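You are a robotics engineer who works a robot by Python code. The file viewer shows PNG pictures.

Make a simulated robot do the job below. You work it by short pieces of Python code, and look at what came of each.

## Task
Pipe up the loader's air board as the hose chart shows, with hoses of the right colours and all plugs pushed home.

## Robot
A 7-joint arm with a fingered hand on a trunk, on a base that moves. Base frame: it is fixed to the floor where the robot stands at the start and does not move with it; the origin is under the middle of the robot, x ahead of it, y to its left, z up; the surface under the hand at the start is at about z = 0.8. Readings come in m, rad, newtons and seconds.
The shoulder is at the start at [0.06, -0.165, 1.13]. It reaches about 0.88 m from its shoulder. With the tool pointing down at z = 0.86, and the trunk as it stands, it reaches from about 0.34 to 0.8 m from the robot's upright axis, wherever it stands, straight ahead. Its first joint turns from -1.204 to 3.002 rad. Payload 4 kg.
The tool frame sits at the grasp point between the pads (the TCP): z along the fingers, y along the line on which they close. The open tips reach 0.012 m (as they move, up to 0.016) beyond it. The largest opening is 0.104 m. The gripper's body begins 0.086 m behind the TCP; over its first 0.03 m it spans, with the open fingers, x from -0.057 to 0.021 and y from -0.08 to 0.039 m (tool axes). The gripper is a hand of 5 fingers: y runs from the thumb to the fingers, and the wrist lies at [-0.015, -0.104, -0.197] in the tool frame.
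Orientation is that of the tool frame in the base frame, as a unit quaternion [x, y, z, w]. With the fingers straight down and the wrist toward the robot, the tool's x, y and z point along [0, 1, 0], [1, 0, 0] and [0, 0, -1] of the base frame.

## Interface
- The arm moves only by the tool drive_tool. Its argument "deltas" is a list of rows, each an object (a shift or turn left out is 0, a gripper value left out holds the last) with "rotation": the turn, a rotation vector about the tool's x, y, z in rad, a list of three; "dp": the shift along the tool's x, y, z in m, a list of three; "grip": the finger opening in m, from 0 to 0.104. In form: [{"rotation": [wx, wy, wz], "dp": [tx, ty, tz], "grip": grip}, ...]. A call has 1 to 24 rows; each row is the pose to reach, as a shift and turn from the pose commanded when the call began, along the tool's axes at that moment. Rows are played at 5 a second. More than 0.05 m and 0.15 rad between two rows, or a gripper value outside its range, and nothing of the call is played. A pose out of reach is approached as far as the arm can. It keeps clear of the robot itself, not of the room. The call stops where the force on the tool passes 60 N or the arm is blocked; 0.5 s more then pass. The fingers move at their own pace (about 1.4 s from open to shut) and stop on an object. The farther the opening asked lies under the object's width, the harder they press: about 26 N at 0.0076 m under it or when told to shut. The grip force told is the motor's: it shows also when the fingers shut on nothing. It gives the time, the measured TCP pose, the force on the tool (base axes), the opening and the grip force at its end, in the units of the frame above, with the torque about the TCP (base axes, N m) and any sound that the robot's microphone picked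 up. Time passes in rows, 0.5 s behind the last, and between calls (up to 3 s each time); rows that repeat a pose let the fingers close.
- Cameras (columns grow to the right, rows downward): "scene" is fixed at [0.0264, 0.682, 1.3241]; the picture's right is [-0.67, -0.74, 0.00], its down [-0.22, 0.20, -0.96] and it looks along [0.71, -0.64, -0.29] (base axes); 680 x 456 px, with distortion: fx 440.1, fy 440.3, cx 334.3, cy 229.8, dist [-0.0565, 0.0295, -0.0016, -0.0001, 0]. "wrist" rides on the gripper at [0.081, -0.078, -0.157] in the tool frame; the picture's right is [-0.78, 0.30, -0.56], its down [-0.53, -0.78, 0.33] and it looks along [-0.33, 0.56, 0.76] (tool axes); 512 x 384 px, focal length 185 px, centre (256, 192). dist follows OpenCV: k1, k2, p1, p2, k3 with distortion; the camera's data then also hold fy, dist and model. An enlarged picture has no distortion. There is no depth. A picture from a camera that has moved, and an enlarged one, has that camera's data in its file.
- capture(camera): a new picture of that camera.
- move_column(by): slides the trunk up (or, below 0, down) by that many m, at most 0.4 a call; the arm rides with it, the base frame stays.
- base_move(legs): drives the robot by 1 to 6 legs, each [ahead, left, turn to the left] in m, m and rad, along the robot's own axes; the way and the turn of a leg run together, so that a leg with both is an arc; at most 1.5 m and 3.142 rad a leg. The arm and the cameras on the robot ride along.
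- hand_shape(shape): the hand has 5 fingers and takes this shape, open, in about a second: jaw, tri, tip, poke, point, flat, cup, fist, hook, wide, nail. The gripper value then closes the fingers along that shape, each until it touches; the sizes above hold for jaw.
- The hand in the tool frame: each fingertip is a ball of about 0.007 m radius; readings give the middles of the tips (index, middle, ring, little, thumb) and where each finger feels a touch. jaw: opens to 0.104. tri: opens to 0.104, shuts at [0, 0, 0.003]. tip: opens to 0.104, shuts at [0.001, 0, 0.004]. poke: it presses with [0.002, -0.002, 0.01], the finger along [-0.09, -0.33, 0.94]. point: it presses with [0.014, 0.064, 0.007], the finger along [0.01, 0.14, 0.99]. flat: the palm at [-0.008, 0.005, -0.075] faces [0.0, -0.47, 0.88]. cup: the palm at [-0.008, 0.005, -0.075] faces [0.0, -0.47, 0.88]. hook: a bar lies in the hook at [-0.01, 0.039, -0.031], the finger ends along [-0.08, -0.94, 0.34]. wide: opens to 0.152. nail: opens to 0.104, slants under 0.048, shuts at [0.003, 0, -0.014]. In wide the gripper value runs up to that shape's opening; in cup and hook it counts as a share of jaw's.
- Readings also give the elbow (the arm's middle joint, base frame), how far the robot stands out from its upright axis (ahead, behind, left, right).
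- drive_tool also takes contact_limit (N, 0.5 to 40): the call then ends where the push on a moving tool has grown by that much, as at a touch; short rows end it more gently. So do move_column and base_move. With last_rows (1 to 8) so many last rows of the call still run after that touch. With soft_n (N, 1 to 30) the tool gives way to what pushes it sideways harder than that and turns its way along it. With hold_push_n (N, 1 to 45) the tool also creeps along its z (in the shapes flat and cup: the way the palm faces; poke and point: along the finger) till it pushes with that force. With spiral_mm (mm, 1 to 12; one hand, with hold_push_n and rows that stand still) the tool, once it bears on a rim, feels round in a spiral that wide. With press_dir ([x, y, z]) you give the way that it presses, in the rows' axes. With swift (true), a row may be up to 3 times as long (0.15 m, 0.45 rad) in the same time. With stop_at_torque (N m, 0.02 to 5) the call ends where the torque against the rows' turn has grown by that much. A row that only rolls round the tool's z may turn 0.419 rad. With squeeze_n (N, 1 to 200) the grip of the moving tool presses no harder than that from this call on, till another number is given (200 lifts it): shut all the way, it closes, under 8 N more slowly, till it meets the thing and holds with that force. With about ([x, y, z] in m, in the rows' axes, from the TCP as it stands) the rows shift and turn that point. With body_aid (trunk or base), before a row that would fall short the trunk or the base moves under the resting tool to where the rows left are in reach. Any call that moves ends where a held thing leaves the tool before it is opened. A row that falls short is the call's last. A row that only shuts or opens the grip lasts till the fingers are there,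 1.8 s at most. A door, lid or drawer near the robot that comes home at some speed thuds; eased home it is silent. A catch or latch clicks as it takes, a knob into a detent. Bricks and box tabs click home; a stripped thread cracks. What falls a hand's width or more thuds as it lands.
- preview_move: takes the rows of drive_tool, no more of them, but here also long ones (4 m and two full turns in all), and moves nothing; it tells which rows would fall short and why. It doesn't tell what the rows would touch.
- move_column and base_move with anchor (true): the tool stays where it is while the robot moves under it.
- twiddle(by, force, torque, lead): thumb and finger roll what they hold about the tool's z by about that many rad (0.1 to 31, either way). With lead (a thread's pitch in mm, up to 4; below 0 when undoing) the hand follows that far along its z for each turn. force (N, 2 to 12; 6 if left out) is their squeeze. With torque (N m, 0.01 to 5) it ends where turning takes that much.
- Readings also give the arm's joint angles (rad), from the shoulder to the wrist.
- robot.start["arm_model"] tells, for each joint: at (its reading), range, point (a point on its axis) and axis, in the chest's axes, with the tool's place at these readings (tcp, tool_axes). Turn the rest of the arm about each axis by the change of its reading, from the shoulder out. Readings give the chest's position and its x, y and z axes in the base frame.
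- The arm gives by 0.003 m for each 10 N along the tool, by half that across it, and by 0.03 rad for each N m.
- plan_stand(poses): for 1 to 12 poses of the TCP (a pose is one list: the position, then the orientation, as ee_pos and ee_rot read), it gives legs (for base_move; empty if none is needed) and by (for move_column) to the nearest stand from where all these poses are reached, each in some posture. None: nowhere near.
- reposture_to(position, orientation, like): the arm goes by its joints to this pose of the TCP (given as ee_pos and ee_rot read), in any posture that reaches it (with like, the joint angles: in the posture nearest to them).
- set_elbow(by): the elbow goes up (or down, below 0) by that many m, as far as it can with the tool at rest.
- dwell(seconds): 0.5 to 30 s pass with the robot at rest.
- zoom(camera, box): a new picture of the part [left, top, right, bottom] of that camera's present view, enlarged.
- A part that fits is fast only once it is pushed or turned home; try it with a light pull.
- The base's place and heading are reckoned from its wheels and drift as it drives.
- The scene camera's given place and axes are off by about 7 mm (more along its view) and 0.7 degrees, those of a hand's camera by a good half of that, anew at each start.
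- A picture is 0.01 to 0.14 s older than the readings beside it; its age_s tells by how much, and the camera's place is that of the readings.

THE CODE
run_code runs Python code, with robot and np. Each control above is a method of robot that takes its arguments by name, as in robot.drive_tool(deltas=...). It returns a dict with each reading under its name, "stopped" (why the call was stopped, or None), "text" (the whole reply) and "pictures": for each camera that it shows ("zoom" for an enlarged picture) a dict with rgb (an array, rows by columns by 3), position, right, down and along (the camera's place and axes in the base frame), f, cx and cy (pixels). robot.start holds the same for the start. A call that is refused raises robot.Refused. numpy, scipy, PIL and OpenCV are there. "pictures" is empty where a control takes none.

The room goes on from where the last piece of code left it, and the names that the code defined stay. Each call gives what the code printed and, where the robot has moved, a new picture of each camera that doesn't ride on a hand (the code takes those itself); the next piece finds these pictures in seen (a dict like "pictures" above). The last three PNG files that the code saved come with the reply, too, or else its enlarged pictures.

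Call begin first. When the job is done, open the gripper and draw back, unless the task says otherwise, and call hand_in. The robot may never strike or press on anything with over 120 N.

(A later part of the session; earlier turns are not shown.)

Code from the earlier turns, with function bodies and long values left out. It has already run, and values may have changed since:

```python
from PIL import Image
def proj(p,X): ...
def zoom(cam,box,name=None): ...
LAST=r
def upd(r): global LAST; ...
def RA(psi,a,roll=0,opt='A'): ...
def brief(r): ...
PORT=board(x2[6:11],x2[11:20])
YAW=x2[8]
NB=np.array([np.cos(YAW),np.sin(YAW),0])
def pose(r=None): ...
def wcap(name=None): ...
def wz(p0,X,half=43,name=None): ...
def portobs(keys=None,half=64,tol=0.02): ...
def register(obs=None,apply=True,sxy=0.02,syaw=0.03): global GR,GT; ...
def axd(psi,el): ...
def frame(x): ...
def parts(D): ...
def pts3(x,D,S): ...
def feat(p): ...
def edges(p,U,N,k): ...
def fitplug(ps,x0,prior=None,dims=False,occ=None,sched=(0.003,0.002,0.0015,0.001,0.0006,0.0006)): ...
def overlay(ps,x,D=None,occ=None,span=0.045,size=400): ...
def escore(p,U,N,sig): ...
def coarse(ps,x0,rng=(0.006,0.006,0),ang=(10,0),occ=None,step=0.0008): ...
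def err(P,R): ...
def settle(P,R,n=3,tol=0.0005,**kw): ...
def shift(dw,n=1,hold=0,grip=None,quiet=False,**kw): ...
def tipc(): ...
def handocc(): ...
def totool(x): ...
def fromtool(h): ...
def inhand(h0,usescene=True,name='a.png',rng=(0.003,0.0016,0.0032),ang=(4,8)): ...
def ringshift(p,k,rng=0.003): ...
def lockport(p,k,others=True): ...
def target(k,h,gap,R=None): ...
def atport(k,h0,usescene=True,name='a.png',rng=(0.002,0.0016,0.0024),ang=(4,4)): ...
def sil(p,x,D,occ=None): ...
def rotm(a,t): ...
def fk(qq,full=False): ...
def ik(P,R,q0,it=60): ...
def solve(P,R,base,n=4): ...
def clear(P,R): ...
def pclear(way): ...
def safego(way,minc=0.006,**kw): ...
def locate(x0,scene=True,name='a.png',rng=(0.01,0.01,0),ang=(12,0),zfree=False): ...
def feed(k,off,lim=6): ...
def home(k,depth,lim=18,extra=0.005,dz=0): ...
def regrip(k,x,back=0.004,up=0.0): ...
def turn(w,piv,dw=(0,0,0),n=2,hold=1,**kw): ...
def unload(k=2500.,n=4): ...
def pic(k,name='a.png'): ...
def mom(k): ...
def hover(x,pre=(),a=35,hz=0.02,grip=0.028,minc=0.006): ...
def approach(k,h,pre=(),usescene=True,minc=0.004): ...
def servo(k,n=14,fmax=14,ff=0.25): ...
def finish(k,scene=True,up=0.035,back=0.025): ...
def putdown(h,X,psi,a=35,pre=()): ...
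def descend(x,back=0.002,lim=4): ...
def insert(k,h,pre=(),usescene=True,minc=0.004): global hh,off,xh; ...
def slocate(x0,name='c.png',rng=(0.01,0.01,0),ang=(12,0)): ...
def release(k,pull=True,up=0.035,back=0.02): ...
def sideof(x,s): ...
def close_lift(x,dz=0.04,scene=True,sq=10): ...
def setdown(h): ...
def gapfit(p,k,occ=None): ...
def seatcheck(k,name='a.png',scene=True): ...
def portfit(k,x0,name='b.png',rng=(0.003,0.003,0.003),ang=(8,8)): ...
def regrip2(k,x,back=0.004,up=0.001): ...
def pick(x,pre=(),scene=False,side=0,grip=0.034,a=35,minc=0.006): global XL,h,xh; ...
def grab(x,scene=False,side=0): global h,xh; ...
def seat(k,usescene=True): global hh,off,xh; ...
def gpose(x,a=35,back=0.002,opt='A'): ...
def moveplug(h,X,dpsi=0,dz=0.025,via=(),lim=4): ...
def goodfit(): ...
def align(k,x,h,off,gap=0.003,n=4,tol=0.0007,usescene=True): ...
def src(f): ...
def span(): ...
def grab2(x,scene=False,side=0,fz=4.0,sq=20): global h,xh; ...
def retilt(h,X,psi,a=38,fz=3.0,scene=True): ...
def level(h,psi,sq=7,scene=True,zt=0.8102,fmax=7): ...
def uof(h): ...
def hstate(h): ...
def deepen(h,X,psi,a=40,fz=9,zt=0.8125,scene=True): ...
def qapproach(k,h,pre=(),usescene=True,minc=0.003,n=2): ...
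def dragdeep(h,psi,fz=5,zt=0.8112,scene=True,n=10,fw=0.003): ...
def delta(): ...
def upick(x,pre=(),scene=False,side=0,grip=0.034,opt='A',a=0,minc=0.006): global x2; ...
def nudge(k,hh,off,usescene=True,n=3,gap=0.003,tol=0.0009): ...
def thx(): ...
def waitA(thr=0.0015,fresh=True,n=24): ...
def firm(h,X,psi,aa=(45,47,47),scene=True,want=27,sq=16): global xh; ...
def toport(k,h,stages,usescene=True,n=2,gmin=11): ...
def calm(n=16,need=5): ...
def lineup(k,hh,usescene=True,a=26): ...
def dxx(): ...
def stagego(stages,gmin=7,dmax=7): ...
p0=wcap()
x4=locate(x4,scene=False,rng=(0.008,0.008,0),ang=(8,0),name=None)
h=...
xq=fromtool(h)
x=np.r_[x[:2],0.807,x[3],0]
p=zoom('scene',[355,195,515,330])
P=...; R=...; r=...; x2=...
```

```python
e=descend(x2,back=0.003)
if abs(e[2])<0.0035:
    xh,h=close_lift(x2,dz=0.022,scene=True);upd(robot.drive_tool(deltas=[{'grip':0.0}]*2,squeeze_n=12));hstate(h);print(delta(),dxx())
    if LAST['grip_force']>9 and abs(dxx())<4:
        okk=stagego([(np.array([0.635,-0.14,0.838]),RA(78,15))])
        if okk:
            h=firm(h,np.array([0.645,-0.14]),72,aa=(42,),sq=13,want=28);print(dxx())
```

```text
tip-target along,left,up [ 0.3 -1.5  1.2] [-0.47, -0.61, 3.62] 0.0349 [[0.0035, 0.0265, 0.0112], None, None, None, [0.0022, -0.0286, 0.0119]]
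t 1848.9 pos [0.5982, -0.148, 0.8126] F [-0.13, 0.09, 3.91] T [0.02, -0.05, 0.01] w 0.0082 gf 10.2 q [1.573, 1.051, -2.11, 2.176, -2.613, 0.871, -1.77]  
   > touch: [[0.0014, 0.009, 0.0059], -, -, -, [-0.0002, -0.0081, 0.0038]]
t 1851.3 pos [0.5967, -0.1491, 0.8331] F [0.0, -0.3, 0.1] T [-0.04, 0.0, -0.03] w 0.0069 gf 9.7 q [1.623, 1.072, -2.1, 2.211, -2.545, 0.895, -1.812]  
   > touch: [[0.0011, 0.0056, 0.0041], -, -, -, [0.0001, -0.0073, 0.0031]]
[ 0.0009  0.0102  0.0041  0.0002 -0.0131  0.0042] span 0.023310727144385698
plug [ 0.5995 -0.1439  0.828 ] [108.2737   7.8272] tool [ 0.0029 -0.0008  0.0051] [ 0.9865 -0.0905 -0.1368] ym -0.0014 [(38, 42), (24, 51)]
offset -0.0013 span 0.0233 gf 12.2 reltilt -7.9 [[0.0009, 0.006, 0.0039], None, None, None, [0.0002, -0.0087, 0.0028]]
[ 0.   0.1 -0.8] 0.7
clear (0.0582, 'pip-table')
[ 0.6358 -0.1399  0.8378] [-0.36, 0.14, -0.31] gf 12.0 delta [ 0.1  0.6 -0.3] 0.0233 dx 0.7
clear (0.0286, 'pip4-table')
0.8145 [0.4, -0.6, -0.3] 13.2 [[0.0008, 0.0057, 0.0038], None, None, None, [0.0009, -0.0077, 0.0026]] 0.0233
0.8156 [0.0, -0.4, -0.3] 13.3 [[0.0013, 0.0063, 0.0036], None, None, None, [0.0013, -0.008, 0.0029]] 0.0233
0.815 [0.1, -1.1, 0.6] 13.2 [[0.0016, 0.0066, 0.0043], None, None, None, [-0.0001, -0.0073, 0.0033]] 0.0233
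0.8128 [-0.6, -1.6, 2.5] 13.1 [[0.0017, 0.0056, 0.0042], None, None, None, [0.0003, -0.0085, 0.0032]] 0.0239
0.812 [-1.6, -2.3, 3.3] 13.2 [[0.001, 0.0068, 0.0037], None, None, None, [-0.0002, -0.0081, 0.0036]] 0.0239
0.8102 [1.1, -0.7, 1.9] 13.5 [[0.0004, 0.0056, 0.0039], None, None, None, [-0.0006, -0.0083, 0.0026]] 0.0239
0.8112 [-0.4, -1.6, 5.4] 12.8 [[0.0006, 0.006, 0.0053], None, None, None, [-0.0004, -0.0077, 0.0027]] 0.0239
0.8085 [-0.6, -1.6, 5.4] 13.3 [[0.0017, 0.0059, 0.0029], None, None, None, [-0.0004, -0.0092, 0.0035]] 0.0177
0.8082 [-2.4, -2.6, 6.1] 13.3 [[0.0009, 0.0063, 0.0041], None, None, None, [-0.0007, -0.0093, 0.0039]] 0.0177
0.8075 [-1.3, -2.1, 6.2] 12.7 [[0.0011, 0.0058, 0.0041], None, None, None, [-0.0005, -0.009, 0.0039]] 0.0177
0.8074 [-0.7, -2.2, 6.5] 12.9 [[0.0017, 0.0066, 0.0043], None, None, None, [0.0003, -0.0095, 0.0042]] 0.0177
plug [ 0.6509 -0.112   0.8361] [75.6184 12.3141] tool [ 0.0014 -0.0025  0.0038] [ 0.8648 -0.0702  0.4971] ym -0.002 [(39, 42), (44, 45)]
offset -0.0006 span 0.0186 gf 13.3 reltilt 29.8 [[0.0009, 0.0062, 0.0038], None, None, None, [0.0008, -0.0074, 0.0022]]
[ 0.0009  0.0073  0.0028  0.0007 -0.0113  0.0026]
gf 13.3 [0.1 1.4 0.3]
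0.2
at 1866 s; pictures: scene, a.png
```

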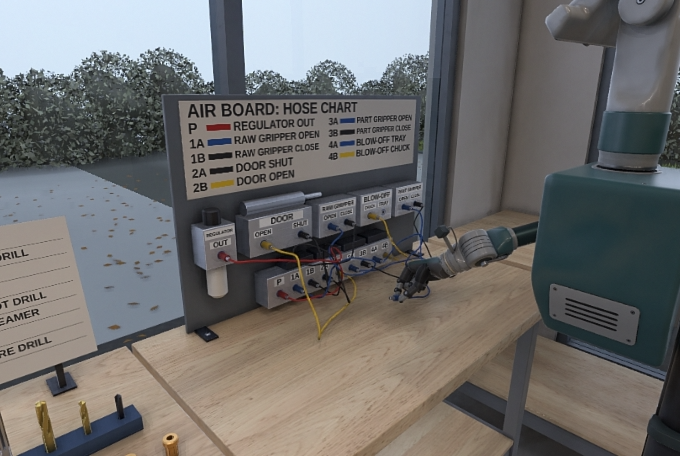

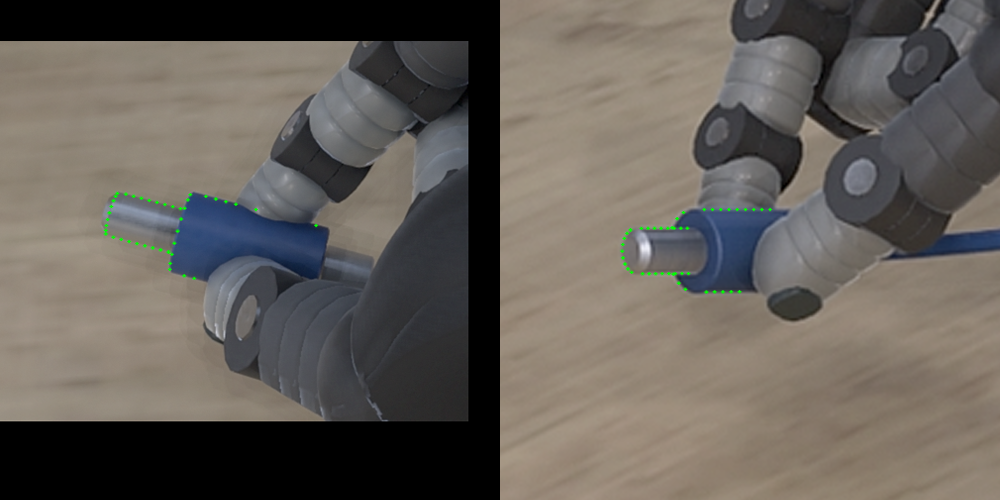

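```python
upd(robot.drive_tool(deltas=[{'grip':0.0}]*2,squeeze_n=9))
P,R=target('BT',h,0.008,RA(np.degrees(YAW),31))
okk=stagego([(np.array([0.645,-0.12,0.88]),RA(70,32)),(np.array([0.645,-0.15,0.93]),RA(60,28)),(np.array([0.655,-0.19,0.97]),RA(45,28)),(np.array([0.68,-0.235,0.995]),RA(25,28)),(np.array([0.735,-0.27,0.999]),R),(P-NB*0.012,R)])
p=zoom('scene',[355,180,515,330]);Image.fromarray(p['rgb']).save('c.png')
if okk:
    print(calm(n=8,need=4))
    xh,hh,off=atport('BT',h,True,rng=(0.003,0.0024,0.0024),ang=(20,12));hstate(hh)
```

```text
clear (0.058, 'pip4-table')
[ 0.6448 -0.1187  0.8805] [0.4, -0.08, -0.23] gf 9.0 delta [0.1 0.5 0. ] 0.0195 dx 0.0
clear (0.1116, 'pip4-table')
[ 0.6434 -0.1502  0.9306] [0.04, 0.32, -0.04] gf 9.7 delta [-0.1  0.4  0.2] 0.0195 dx 0.0
clear (0.1184, 'pip-BC')
[ 0.6573 -0.1895  0.9686] [-0.5, 0.03, -0.15] gf 8.9 delta [ 0.8  0.6 -1.2] 0.0182 dx 1.6
clear (0.1161, 'pip-BC')
[ 0.6782 -0.2357  0.9948] [0.05, -0.01, -0.16] gf 8.8 delta [ 0.9  0.8 -0.8] 0.0182 dx 1.6
clear (0.0965, 'thenar-BC')
[ 0.7369 -0.2709  1.0002] [-0.1, 0.06, 0.3] gf 9.3 delta [ 0.4  0.9 -0.5] 0.0183 dx -0.5
clear (0.0492, 'thenar-BC')
[ 0.8031 -0.2771  0.9913] [0.02, -0.04, -0.25] gf 9.3 delta [ 0.4  1.2 -0.8] 0.0186 dx -0.3
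[(1.4, 1.7, 9.2, -0.5), (1.4, 1.7, 8.3, -1.3), (1.4, 0.3, 9.1, 0.2), (1.4, 0.3, 8.9, -0.6), (1.4, 0.3, 8.5, -0.1), (1.4, 0.3, 9.3, 0.1)]
True
  ring [('BT', [-0.5, -1.0], 0.37)]
  ring [('BT', [-0.0, 0.0], 0.45)]
BT tip (in,left,up) mm [-19.6  -0.9   0.2] yaw,el [-0.5  3.2] tool [ 0.0008 -0.0019  0.0036] [ 0.8905 -0.0644  0.4504] ym -0.0018 [(39, 42), (50, 53)]
offset -0.0003 span 0.0184 gf 9.3 reltilt 26.8 [[0.0009, 0.0063, 0.0038], None, None, None, [0.0004, -0.0079, 0.0031]]
at 1883 s; pictures: scene, c.png, a.png
```

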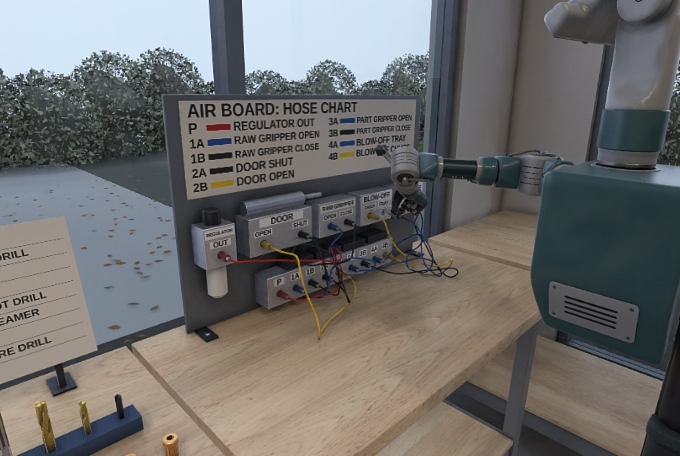

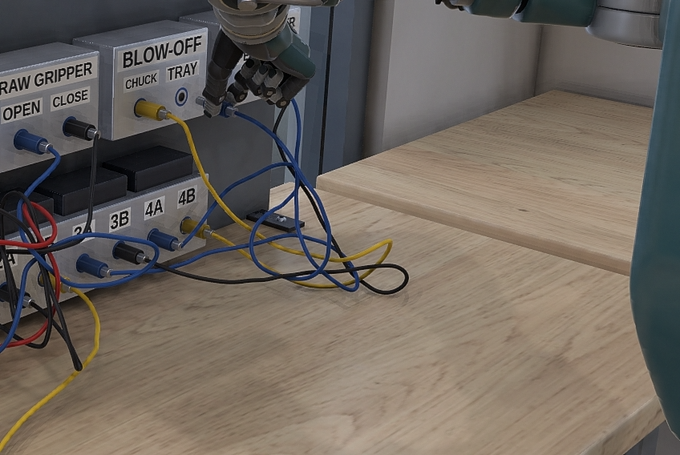

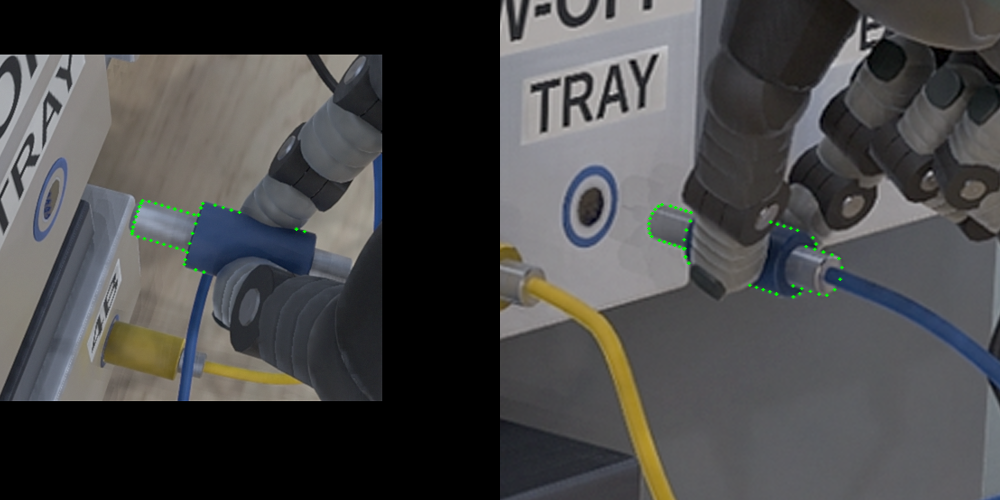

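```python
xh,hh,off=lineup('BT',hh,a=28)
if np.hypot(off[1],off[2])<0.001 and abs(xh[3]-YAW)<0.12 and abs(xh[4])<0.12:
    feed('BT',off,lim=4)
    xh,hh,off=atport('BT',hh,True,rng=(0.003,0.0016,0.0016),ang=(4,0),name='b.png');hstate(hh)
```

```text
clear (0.0399, 'thenar-face')
  ring [('BT', [1.0, 0.2], 0.17)]
  ring [('BT', [-0.1, -0.1], 0.35)]
BT tip (in,left,up) mm [-5.5 -0.2  1. ] yaw,el [-0.3 -0. ] tool [ 0.0011 -0.0003  0.0028] [ 0.8922 -0.0632  0.4472] ym -0.0018 [(39, 41), (42, 44)]
  ring [('BT', [-1.6, -0.2], 0.12)]
  ring [('BT', [-0.1, -0.1], 0.34)]
BT tip (in,left,up) mm [-4.   0.1 -1. ] yaw,el [0.1 0.2] tool [ 0.0009 -0.0014  0.0046] [ 0.8936 -0.0687  0.4436] ym -0.0018 [(41, 43), (49, 52)]
  ring [('BT', [-0.1, -0.4], 0.14)]
  ring [('BT', [-0.1, -0.1], 0.34)]
BT tip (in,left,up) mm [-3. -1. -0.] yaw,el [-2.  -0.2] tool [ 0.0013 -0.0007  0.0046] [ 0.8918 -0.0333  0.4512] ym -0.002 [(34, 40), (46, 49)]
  ring [('BT', [-0.2, -0.2], 0.14)]
  ring [('BT', [-0.1, -0.1], 0.33)]
BT tip (in,left,up) mm [-3.3 -0.8  0.1] yaw,el [-1.8  0.1] tool [ 0.0014 -0.0005  0.0046] [ 0.8945 -0.0348  0.4457] ym -0.0012 [(35, 41), (42, 45)]
offset -0.0009 span 0.0188 gf 8.8 reltilt 26.5 [[0.0014, 0.0056, 0.0032], None, None, None, [0.001, -0.0082, 0.0022]]
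[0.0016 0.0011] (0.0219, 'thenar-face')
t 1889.3 pos [0.8209, -0.2779, 0.9929] F [-2.3, -1.1, 0.2] T [0.01, -0.01, 0.02] w 0.0058 gf 8.9 q [1.515, 0.684, -1.47, 1.398, -2.398, 1.763, -0.761] STOP stopped in row 9: the force on the tool changed by as much as was asked; the commanded pose now lies on the row's line, as far along as the tool got
   > touch: [[0.0006, 0.0052, 0.0044], -, -, -, [-0.0002, -0.0087, 0.0034]]
   > stopped in row 9: the force on the tool changed by as much as was asked; the commanded pose now lies on the row's line, as far along as the tool got
tip depth by arm 3.7
no ring
  ring [('BT', [-0.3, 0.2], 0.24)]
BT tip (in,left,up) mm [ 3.7 -0.3 -0.1] yaw,el [-1.1 -0.4] tool [ 0.0017 -0.0006  0.0041] [ 0.8901 -0.0489  0.4531] ym -0.0014 [(30, 31), (28, 36)]
offset 0.0002 span 0.0195 gf 8.9 reltilt 26.9 [[0.0006, 0.0052, 0.0044], None, None, None, [-0.0002, -0.0087, 0.0034]]
at 1889 s; pictures: scene, a.png, b.png
```

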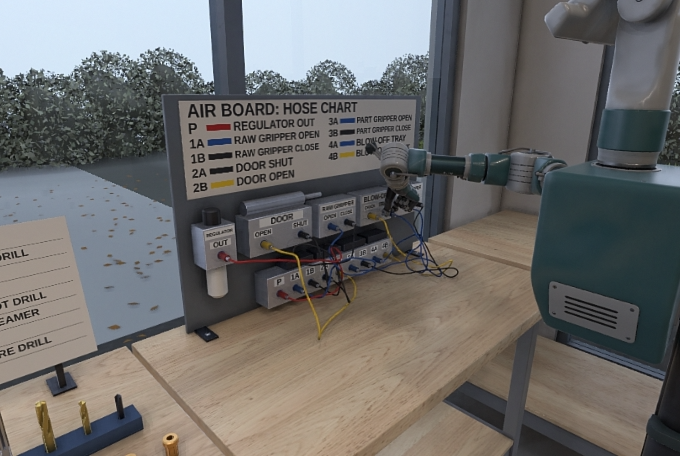

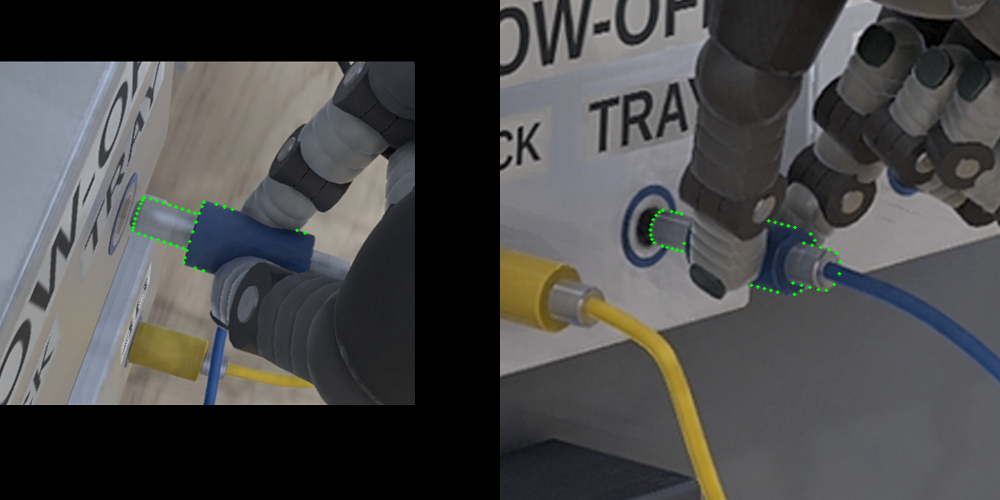

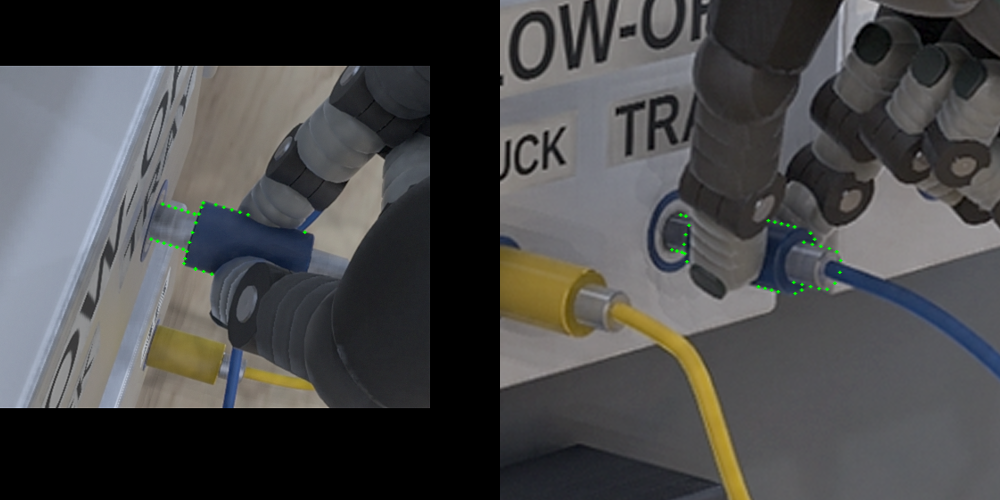

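```python
upd(robot.drive_tool(deltas=[{'grip':0.0}]*1,squeeze_n=12))
sn=servo('BT',n=3)
upd(robot.drive_tool(deltas=[{'grip':0.0}]*1,squeeze_n=22))
if not sn: sn=servo('BT')
pic('BT');print(sn)
```

```text
0 F [-3.7 -0.7  0.1] m [0.02 0.   0.  ] d [ 2.4 -0.5 -0.3] gf 11.9 tips [ 2  8  4  1 -9  2]  
1 F [-4.2 -1.4 -0.3] m [0.01 0.   0.  ] d [ 3.2  0.2 -1. ] gf 11.7 tips [ 2  8  4  1 -9  2]  
2 F [-7.4 -2.6 -1. ] m [ 0.04 -0.03 -0.03] d [ 5.1 -0.1  0.2] gf 12.2 tips [ 6  8  5  2 -8  1]  
0 F [-7.7 -1.1 -0.5] m [-0.01 -0.05  0.01] d [ 0.5 -0.   0.3] gf 21.9 tips [  1   7   4   0 -10   2]  
1 F [-10.1  -0.8   1.1] m [-0.01 -0.01 -0.  ] d [ 0.8 -2.6 -0.3] gf 21.9 tips [  1   8   4  -1 -10   2]  
2 F [-12.8  -2.1   1.1] m [0.01 0.01 0.04] d [ 1.3 -1.9 -1.6] gf 21.9 tips [ 1  8  4 -1 -9  2]  
3 F [-11.2  -1.9   1.8] m [-0.02 -0.04  0.05] d [ 4.6 -1.5 -1.2] gf 21.8 tips [ 1  8  4  0 -9  2] snap 
True
at 1896 s; pictures: scene, a.png
```

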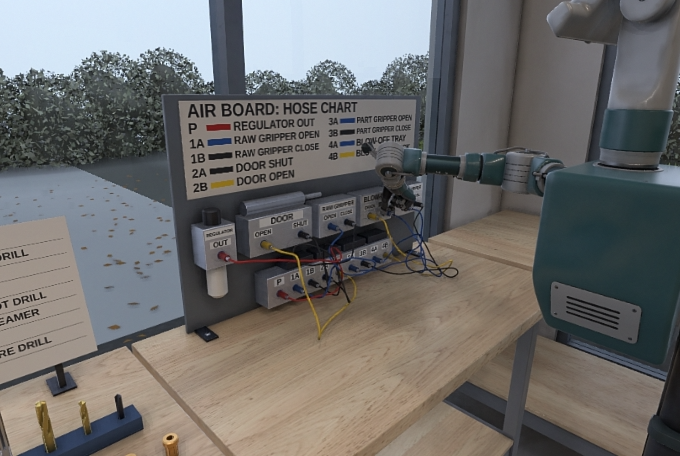

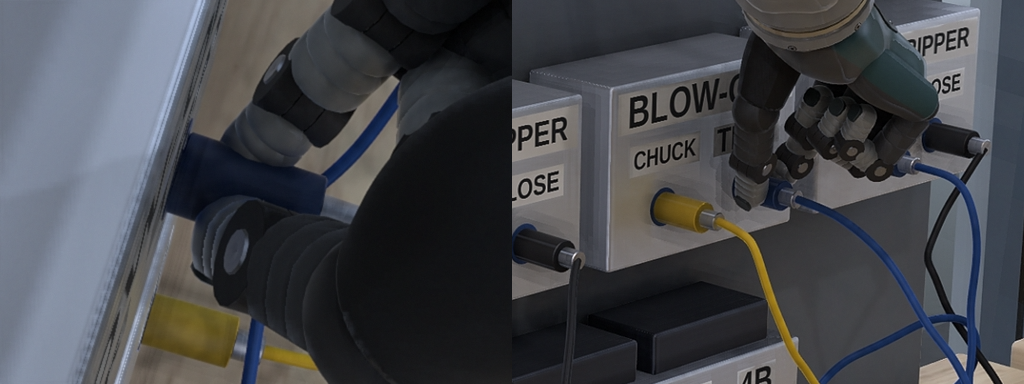

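```python
r=shift(NB*0.001,n=1,hold=1,quiet=True);print(r['ft_force'],r.get('heard'))
finish('BT',scene=True)
r=safego([(np.array([0.72,-0.28,1.08]),RA(2,28)),(np.array([0.58,-0.33,1.08]),RA(20,20))],grip=0.034)
upd(robot.dwell(seconds=1.0))
p=zoom('scene',[170,90,430,210]);Image.fromarray(p['rgb']).save('a.png')
p=zoom('scene',[190,175,470,345]);Image.fromarray(p['rgb']).resize((1360,826),Image.LANCZOS).save('b.png')
```

```text
[-11.1, -1.6, 1.4] None
final push [-15.2, -2.6, 0.6]
unloaded [-1.04, -1.53, -0.68]
pull N 2.6 moved mm -0.4
t 1904.1 pos [0.8062, -0.2763, 1.0299] F [0.6, -0.6, 0.1] T [0.01, 0.01, 0.0] w 0.0303 gf 0.0 q [1.567, 0.721, -1.45, 1.475, -2.365, 1.834, -0.773]  
BT wrist gap mm -0.4 score 0.91 ring 0.06
BT scene gap mm 0.2 score 0.84 ring 0.02
clear (0.0705, 'pip-face')
t 1906.3 pos [0.5747, -0.336, 1.0767] F [0.7, -0.8, -0.6] T [0.03, 0.0, 0.01] w 0.0349 gf 0.0 q [1.78, 1.435, -1.431, 2.306, -2.059, 1.829, -1.091]
at 1907 s; pictures: scene, c.png, a.png, b.png
```

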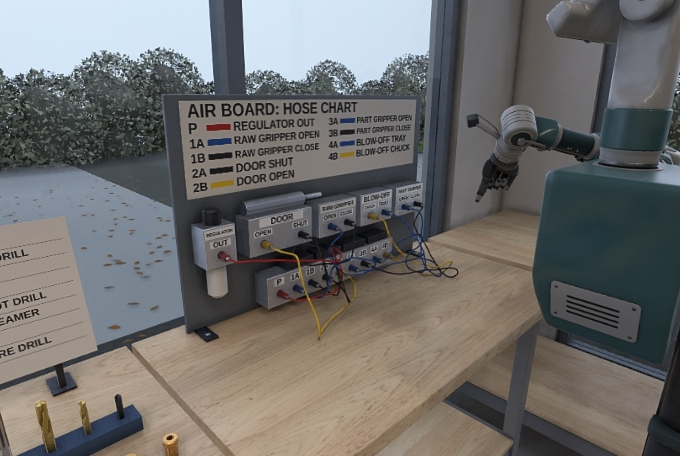

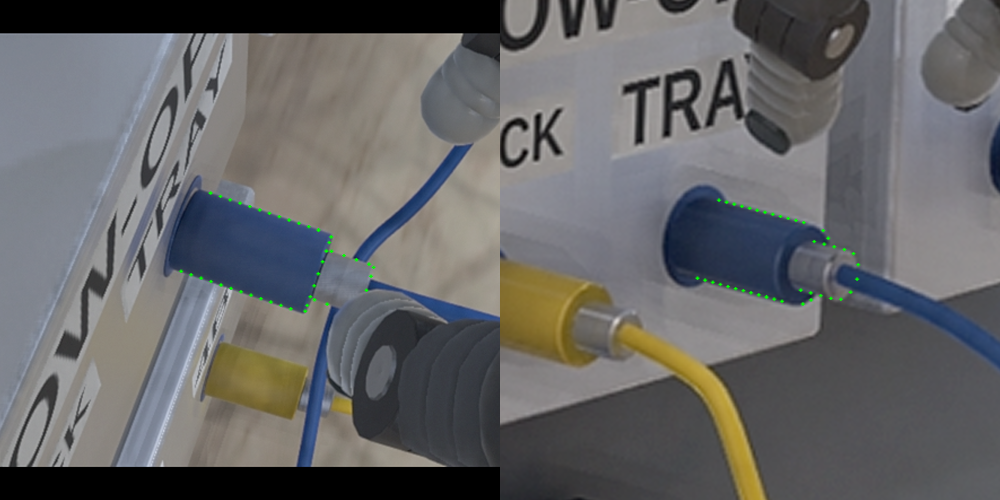

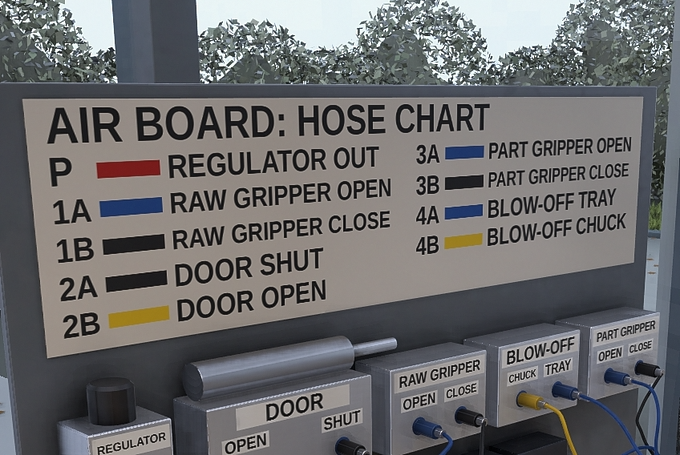

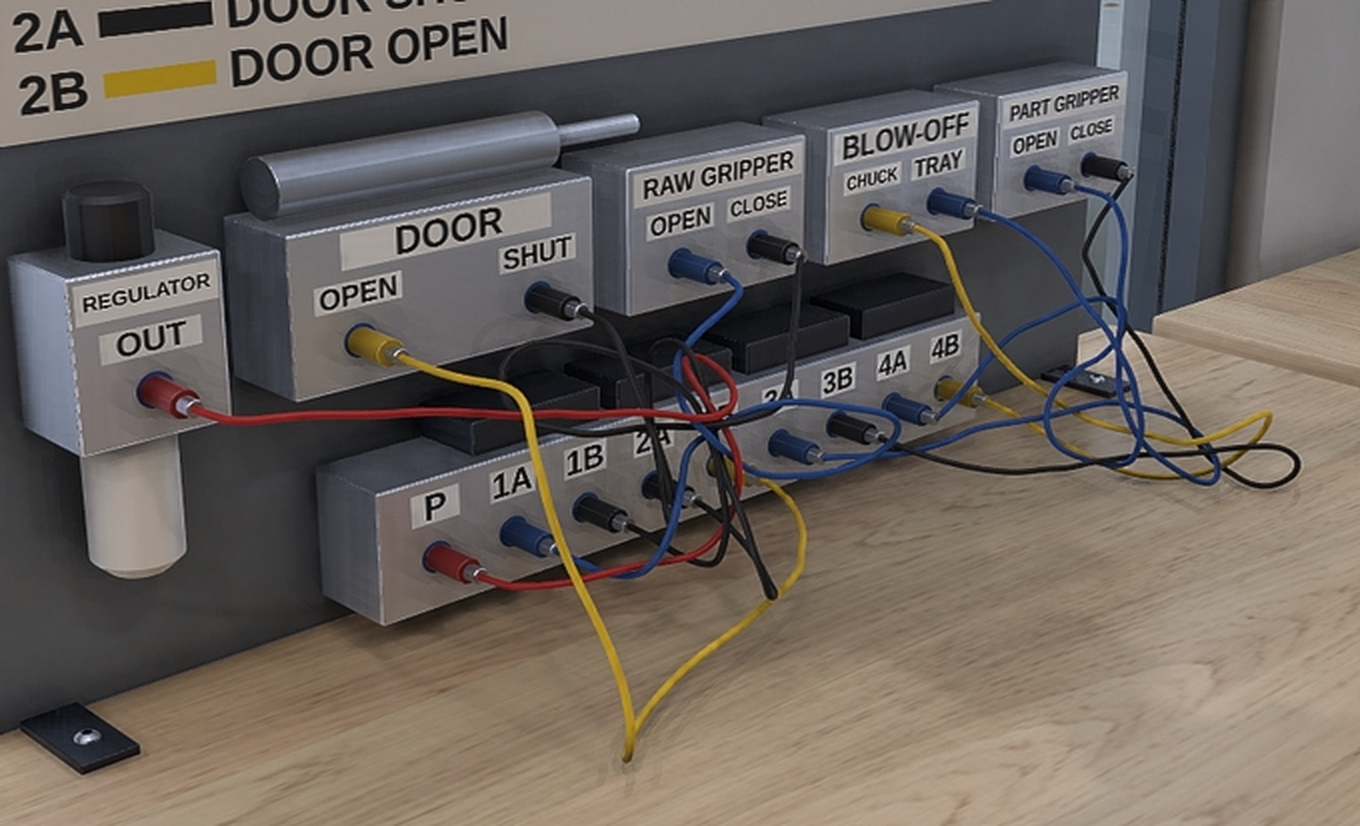

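```python
from PIL import ImageDraw
crops={}
plan=[(-0.42,['PC','PO']),(-0.28,['BT','BC','4B','4A']),(-0.16,['RC','3B','3A']),(-0.07,['RO','2B','2A']),(0.04,['DS','1B','1A']),(0.13,['DO','P','RG'])]
for y,ks in plan:
    Pq=np.array([0.785+(0.1-y)*0.024,y,1.06]);Rq=RA(1.4,27)
    way=[(Pq,Rq)]
    if pose()[0][0]<0.7: way=[(Pq-[0.08,0,-0.02],Rq)]+way
    r=safego(way,quiet=True,ds=0.02)
    if r is None: continue
    upd(robot.dwell(seconds=0.6));p0=wcap()
    for k in ks:
        X=PORT[k]-NB*0.014;p=wz(p0,X,43);u,v=proj(p,X);s=p['f']*0.032/np.linalg.norm(X-p['position'])
        im=Image.fromarray(p['rgb']).crop((int(u-s),int(v-s),int(u+s),int(v+s))).resize((330,330),Image.LANCZOS)
        ImageDraw.Draw(im).text((5,5),k,fill=(255,0,0),font_size=28);crops[k]=im
def sheet(ks,name):
    W=Image.new('RGB',(990,990))
    for i,k in enumerate(ks):
        if k in crops: W.paste(crops[k],(330*(i%3),330*(i//3)))
    W.save(name)
sheet(['P','1A','1B','2A','2B','3A','3B','4A','4B'],'a.png');sheet(['RG','DO','DS','RO','RC','BC','BT','PO','PC'],'b.png')
```

```text
clear (0.0685, 'pip-face')
clear (0.0685, 'pip-face')
clear (0.068, 'pip-face')
clear (0.0684, 'pip-face')
clear (0.0679, 'pip-face')
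clear (0.0681, 'pip-face')
at 1923 s; pictures: scene, a.png, b.png
```

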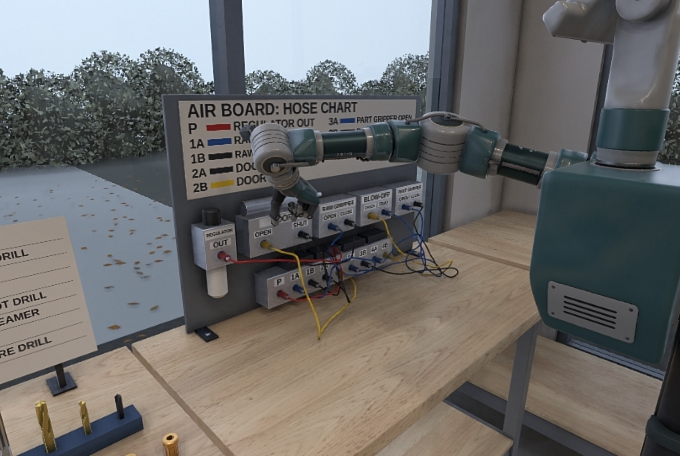

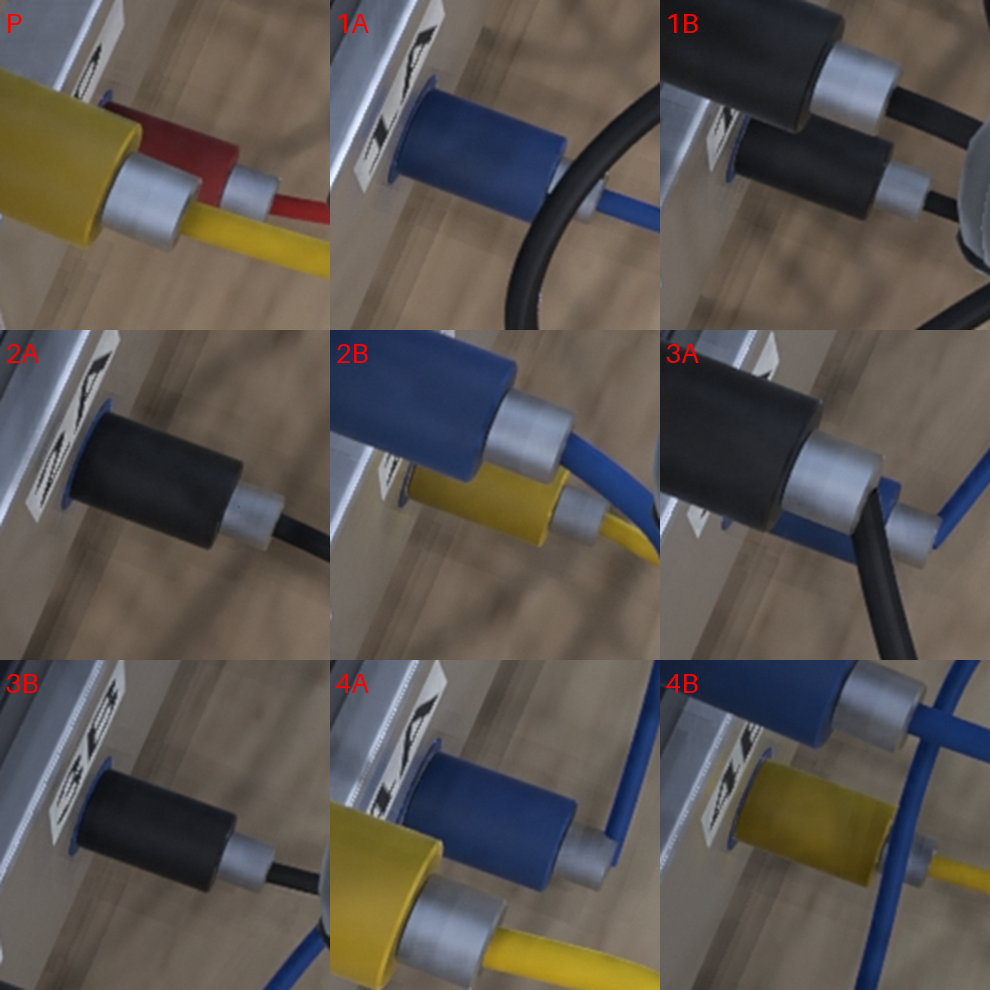

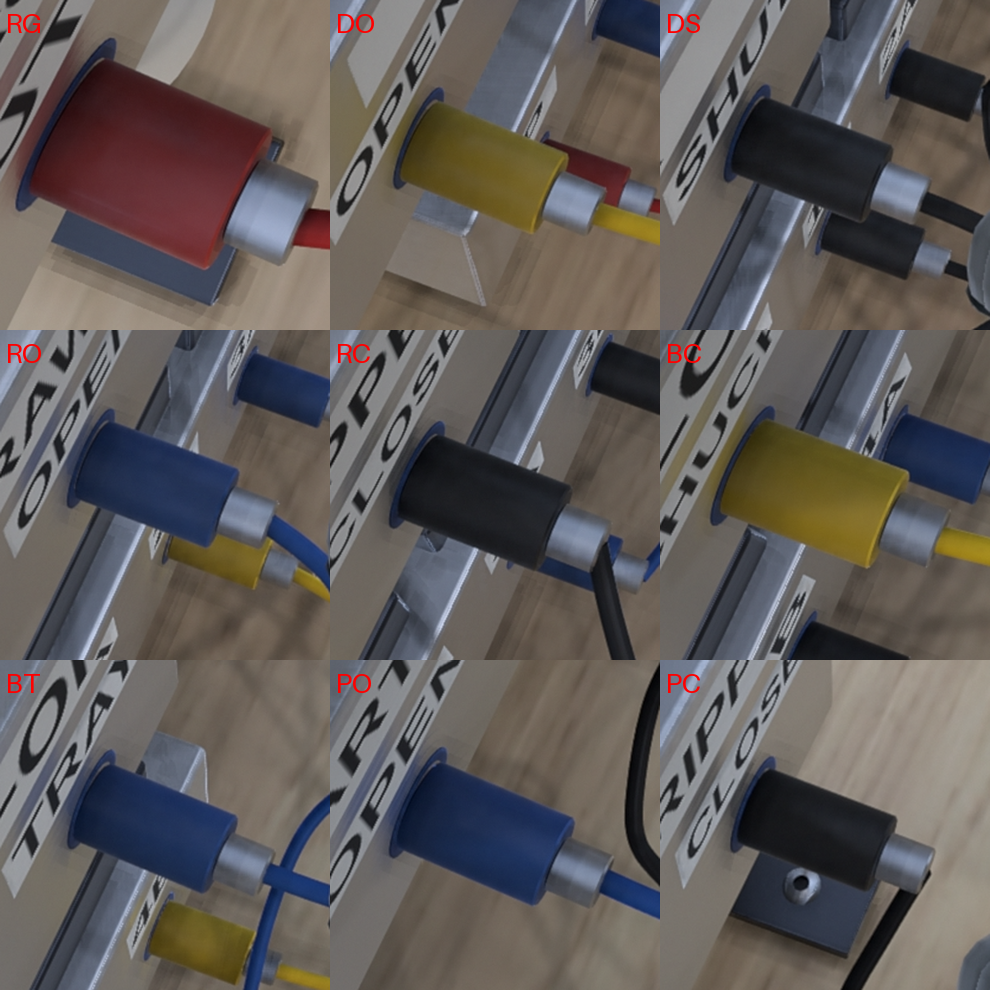

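```python
crops={}
for y,ks in [(0.02,['P']),(-0.03,['2B','1A','1B']),(-0.09,['3A']),(-0.22,['4A','4B']),(-0.38,['4B_','4A_'])]:
    Pq=np.array([0.79+(0.1-y)*0.024,y,1.06]);Rq=RA(1.4,27)
    r=safego([(Pq,Rq)],quiet=True,ds=0.02)
    if r is None: continue
    upd(robot.dwell(seconds=0.6));p0=wcap()
    for k in ks:
        X=PORT[k.strip('_')]-NB*0.012;p=wz(p0,X,43);u,v=proj(p,X);s=p['f']*0.026/np.linalg.norm(X-p['position'])
        im=Image.fromarray(p['rgb']).crop((int(u-s),int(v-s),int(u+s),int(v+s))).resize((330,330),Image.LANCZOS)
        ImageDraw.Draw(im).text((5,5),k,fill=(255,0,0),font_size=28);crops[k]=im
sheet(['P','1A','1B','2B','3A','4A','4B','4A_','4B_'],'a.png')
```

```text
clear (0.0638, 'pip-face')
clear (0.0635, 'pip-face')
clear (0.0638, 'pip-face')
clear (0.0638, 'pip-face')
clear (0.0626, 'pip-face')
at 1934 s; pictures: scene, a.png
```

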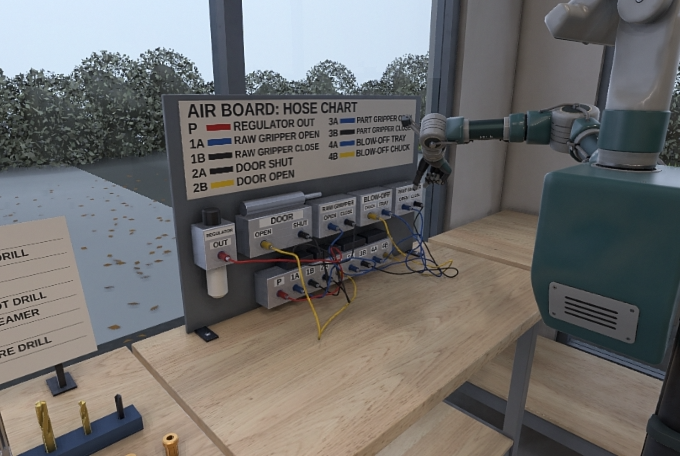

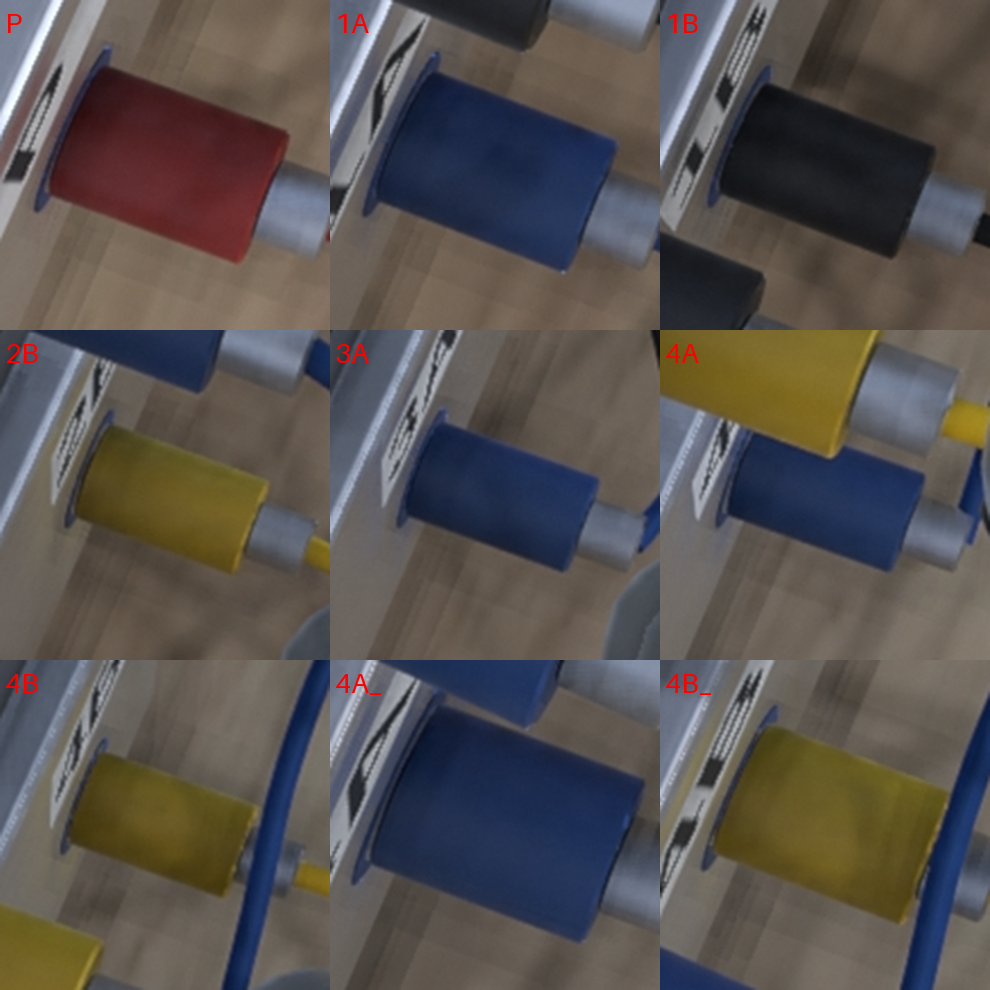

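```python
r=safego([(np.array([0.70,-0.36,1.10]),RA(5,25)),(np.array([0.52,-0.30,1.10]),RA(20,15))])
r=upd(robot.drive_tool(deltas=[{'grip':0.09}]*5,squeeze_n=200));brief(r)
r=upd(robot.dwell(seconds=5));print(r.get('heard'),r.get('touch'))
p=zoom('scene',[190,175,470,345]);Image.fromarray(p['rgb']).resize((1360,826),Image.LANCZOS).save('a.png')
```

```text
clear (0.0908, 'pip-face')
t 1937.5 pos [0.5147, -0.2995, 1.0993] F [1.1, 0.1, -0.2] T [0.02, -0.01, -0.01] w 0.035 gf 0.0 q [2.433, 1.372, -1.939, 2.436, -1.794, 1.963, -0.962]  
t 1939.2 pos [0.5147, -0.2997, 1.0991] F [-0.01, -0.08, -0.08] T [0.0, -0.02, -0.01] w 0.0893 gf 0.1 q [2.433, 1.372, -1.939, 2.435, -1.794, 1.963, -0.962]  
None None
at 1944 s; pictures: scene, a.png
```

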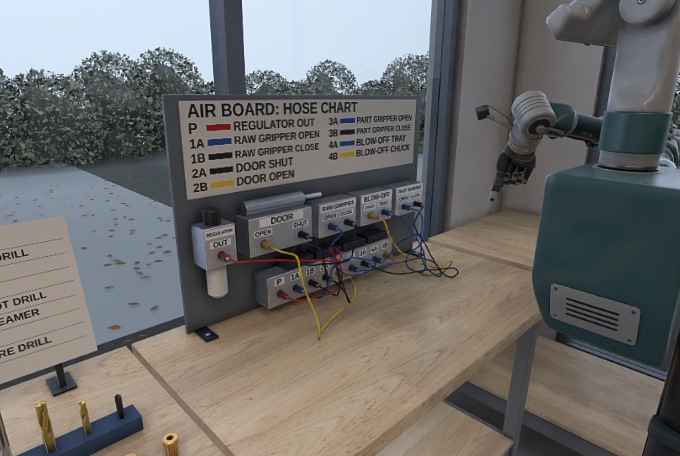

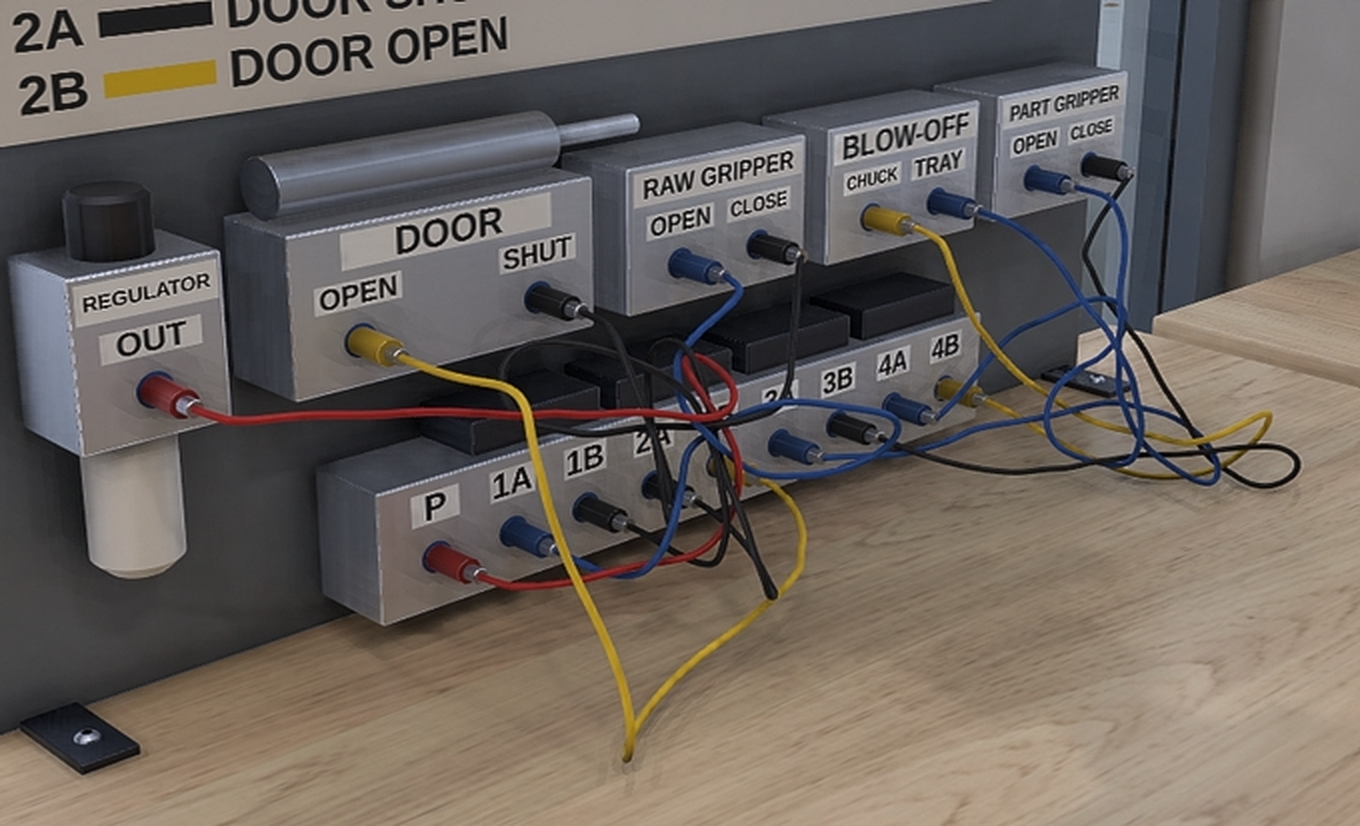

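Request:
hand_in()

```text
Handed in.
```

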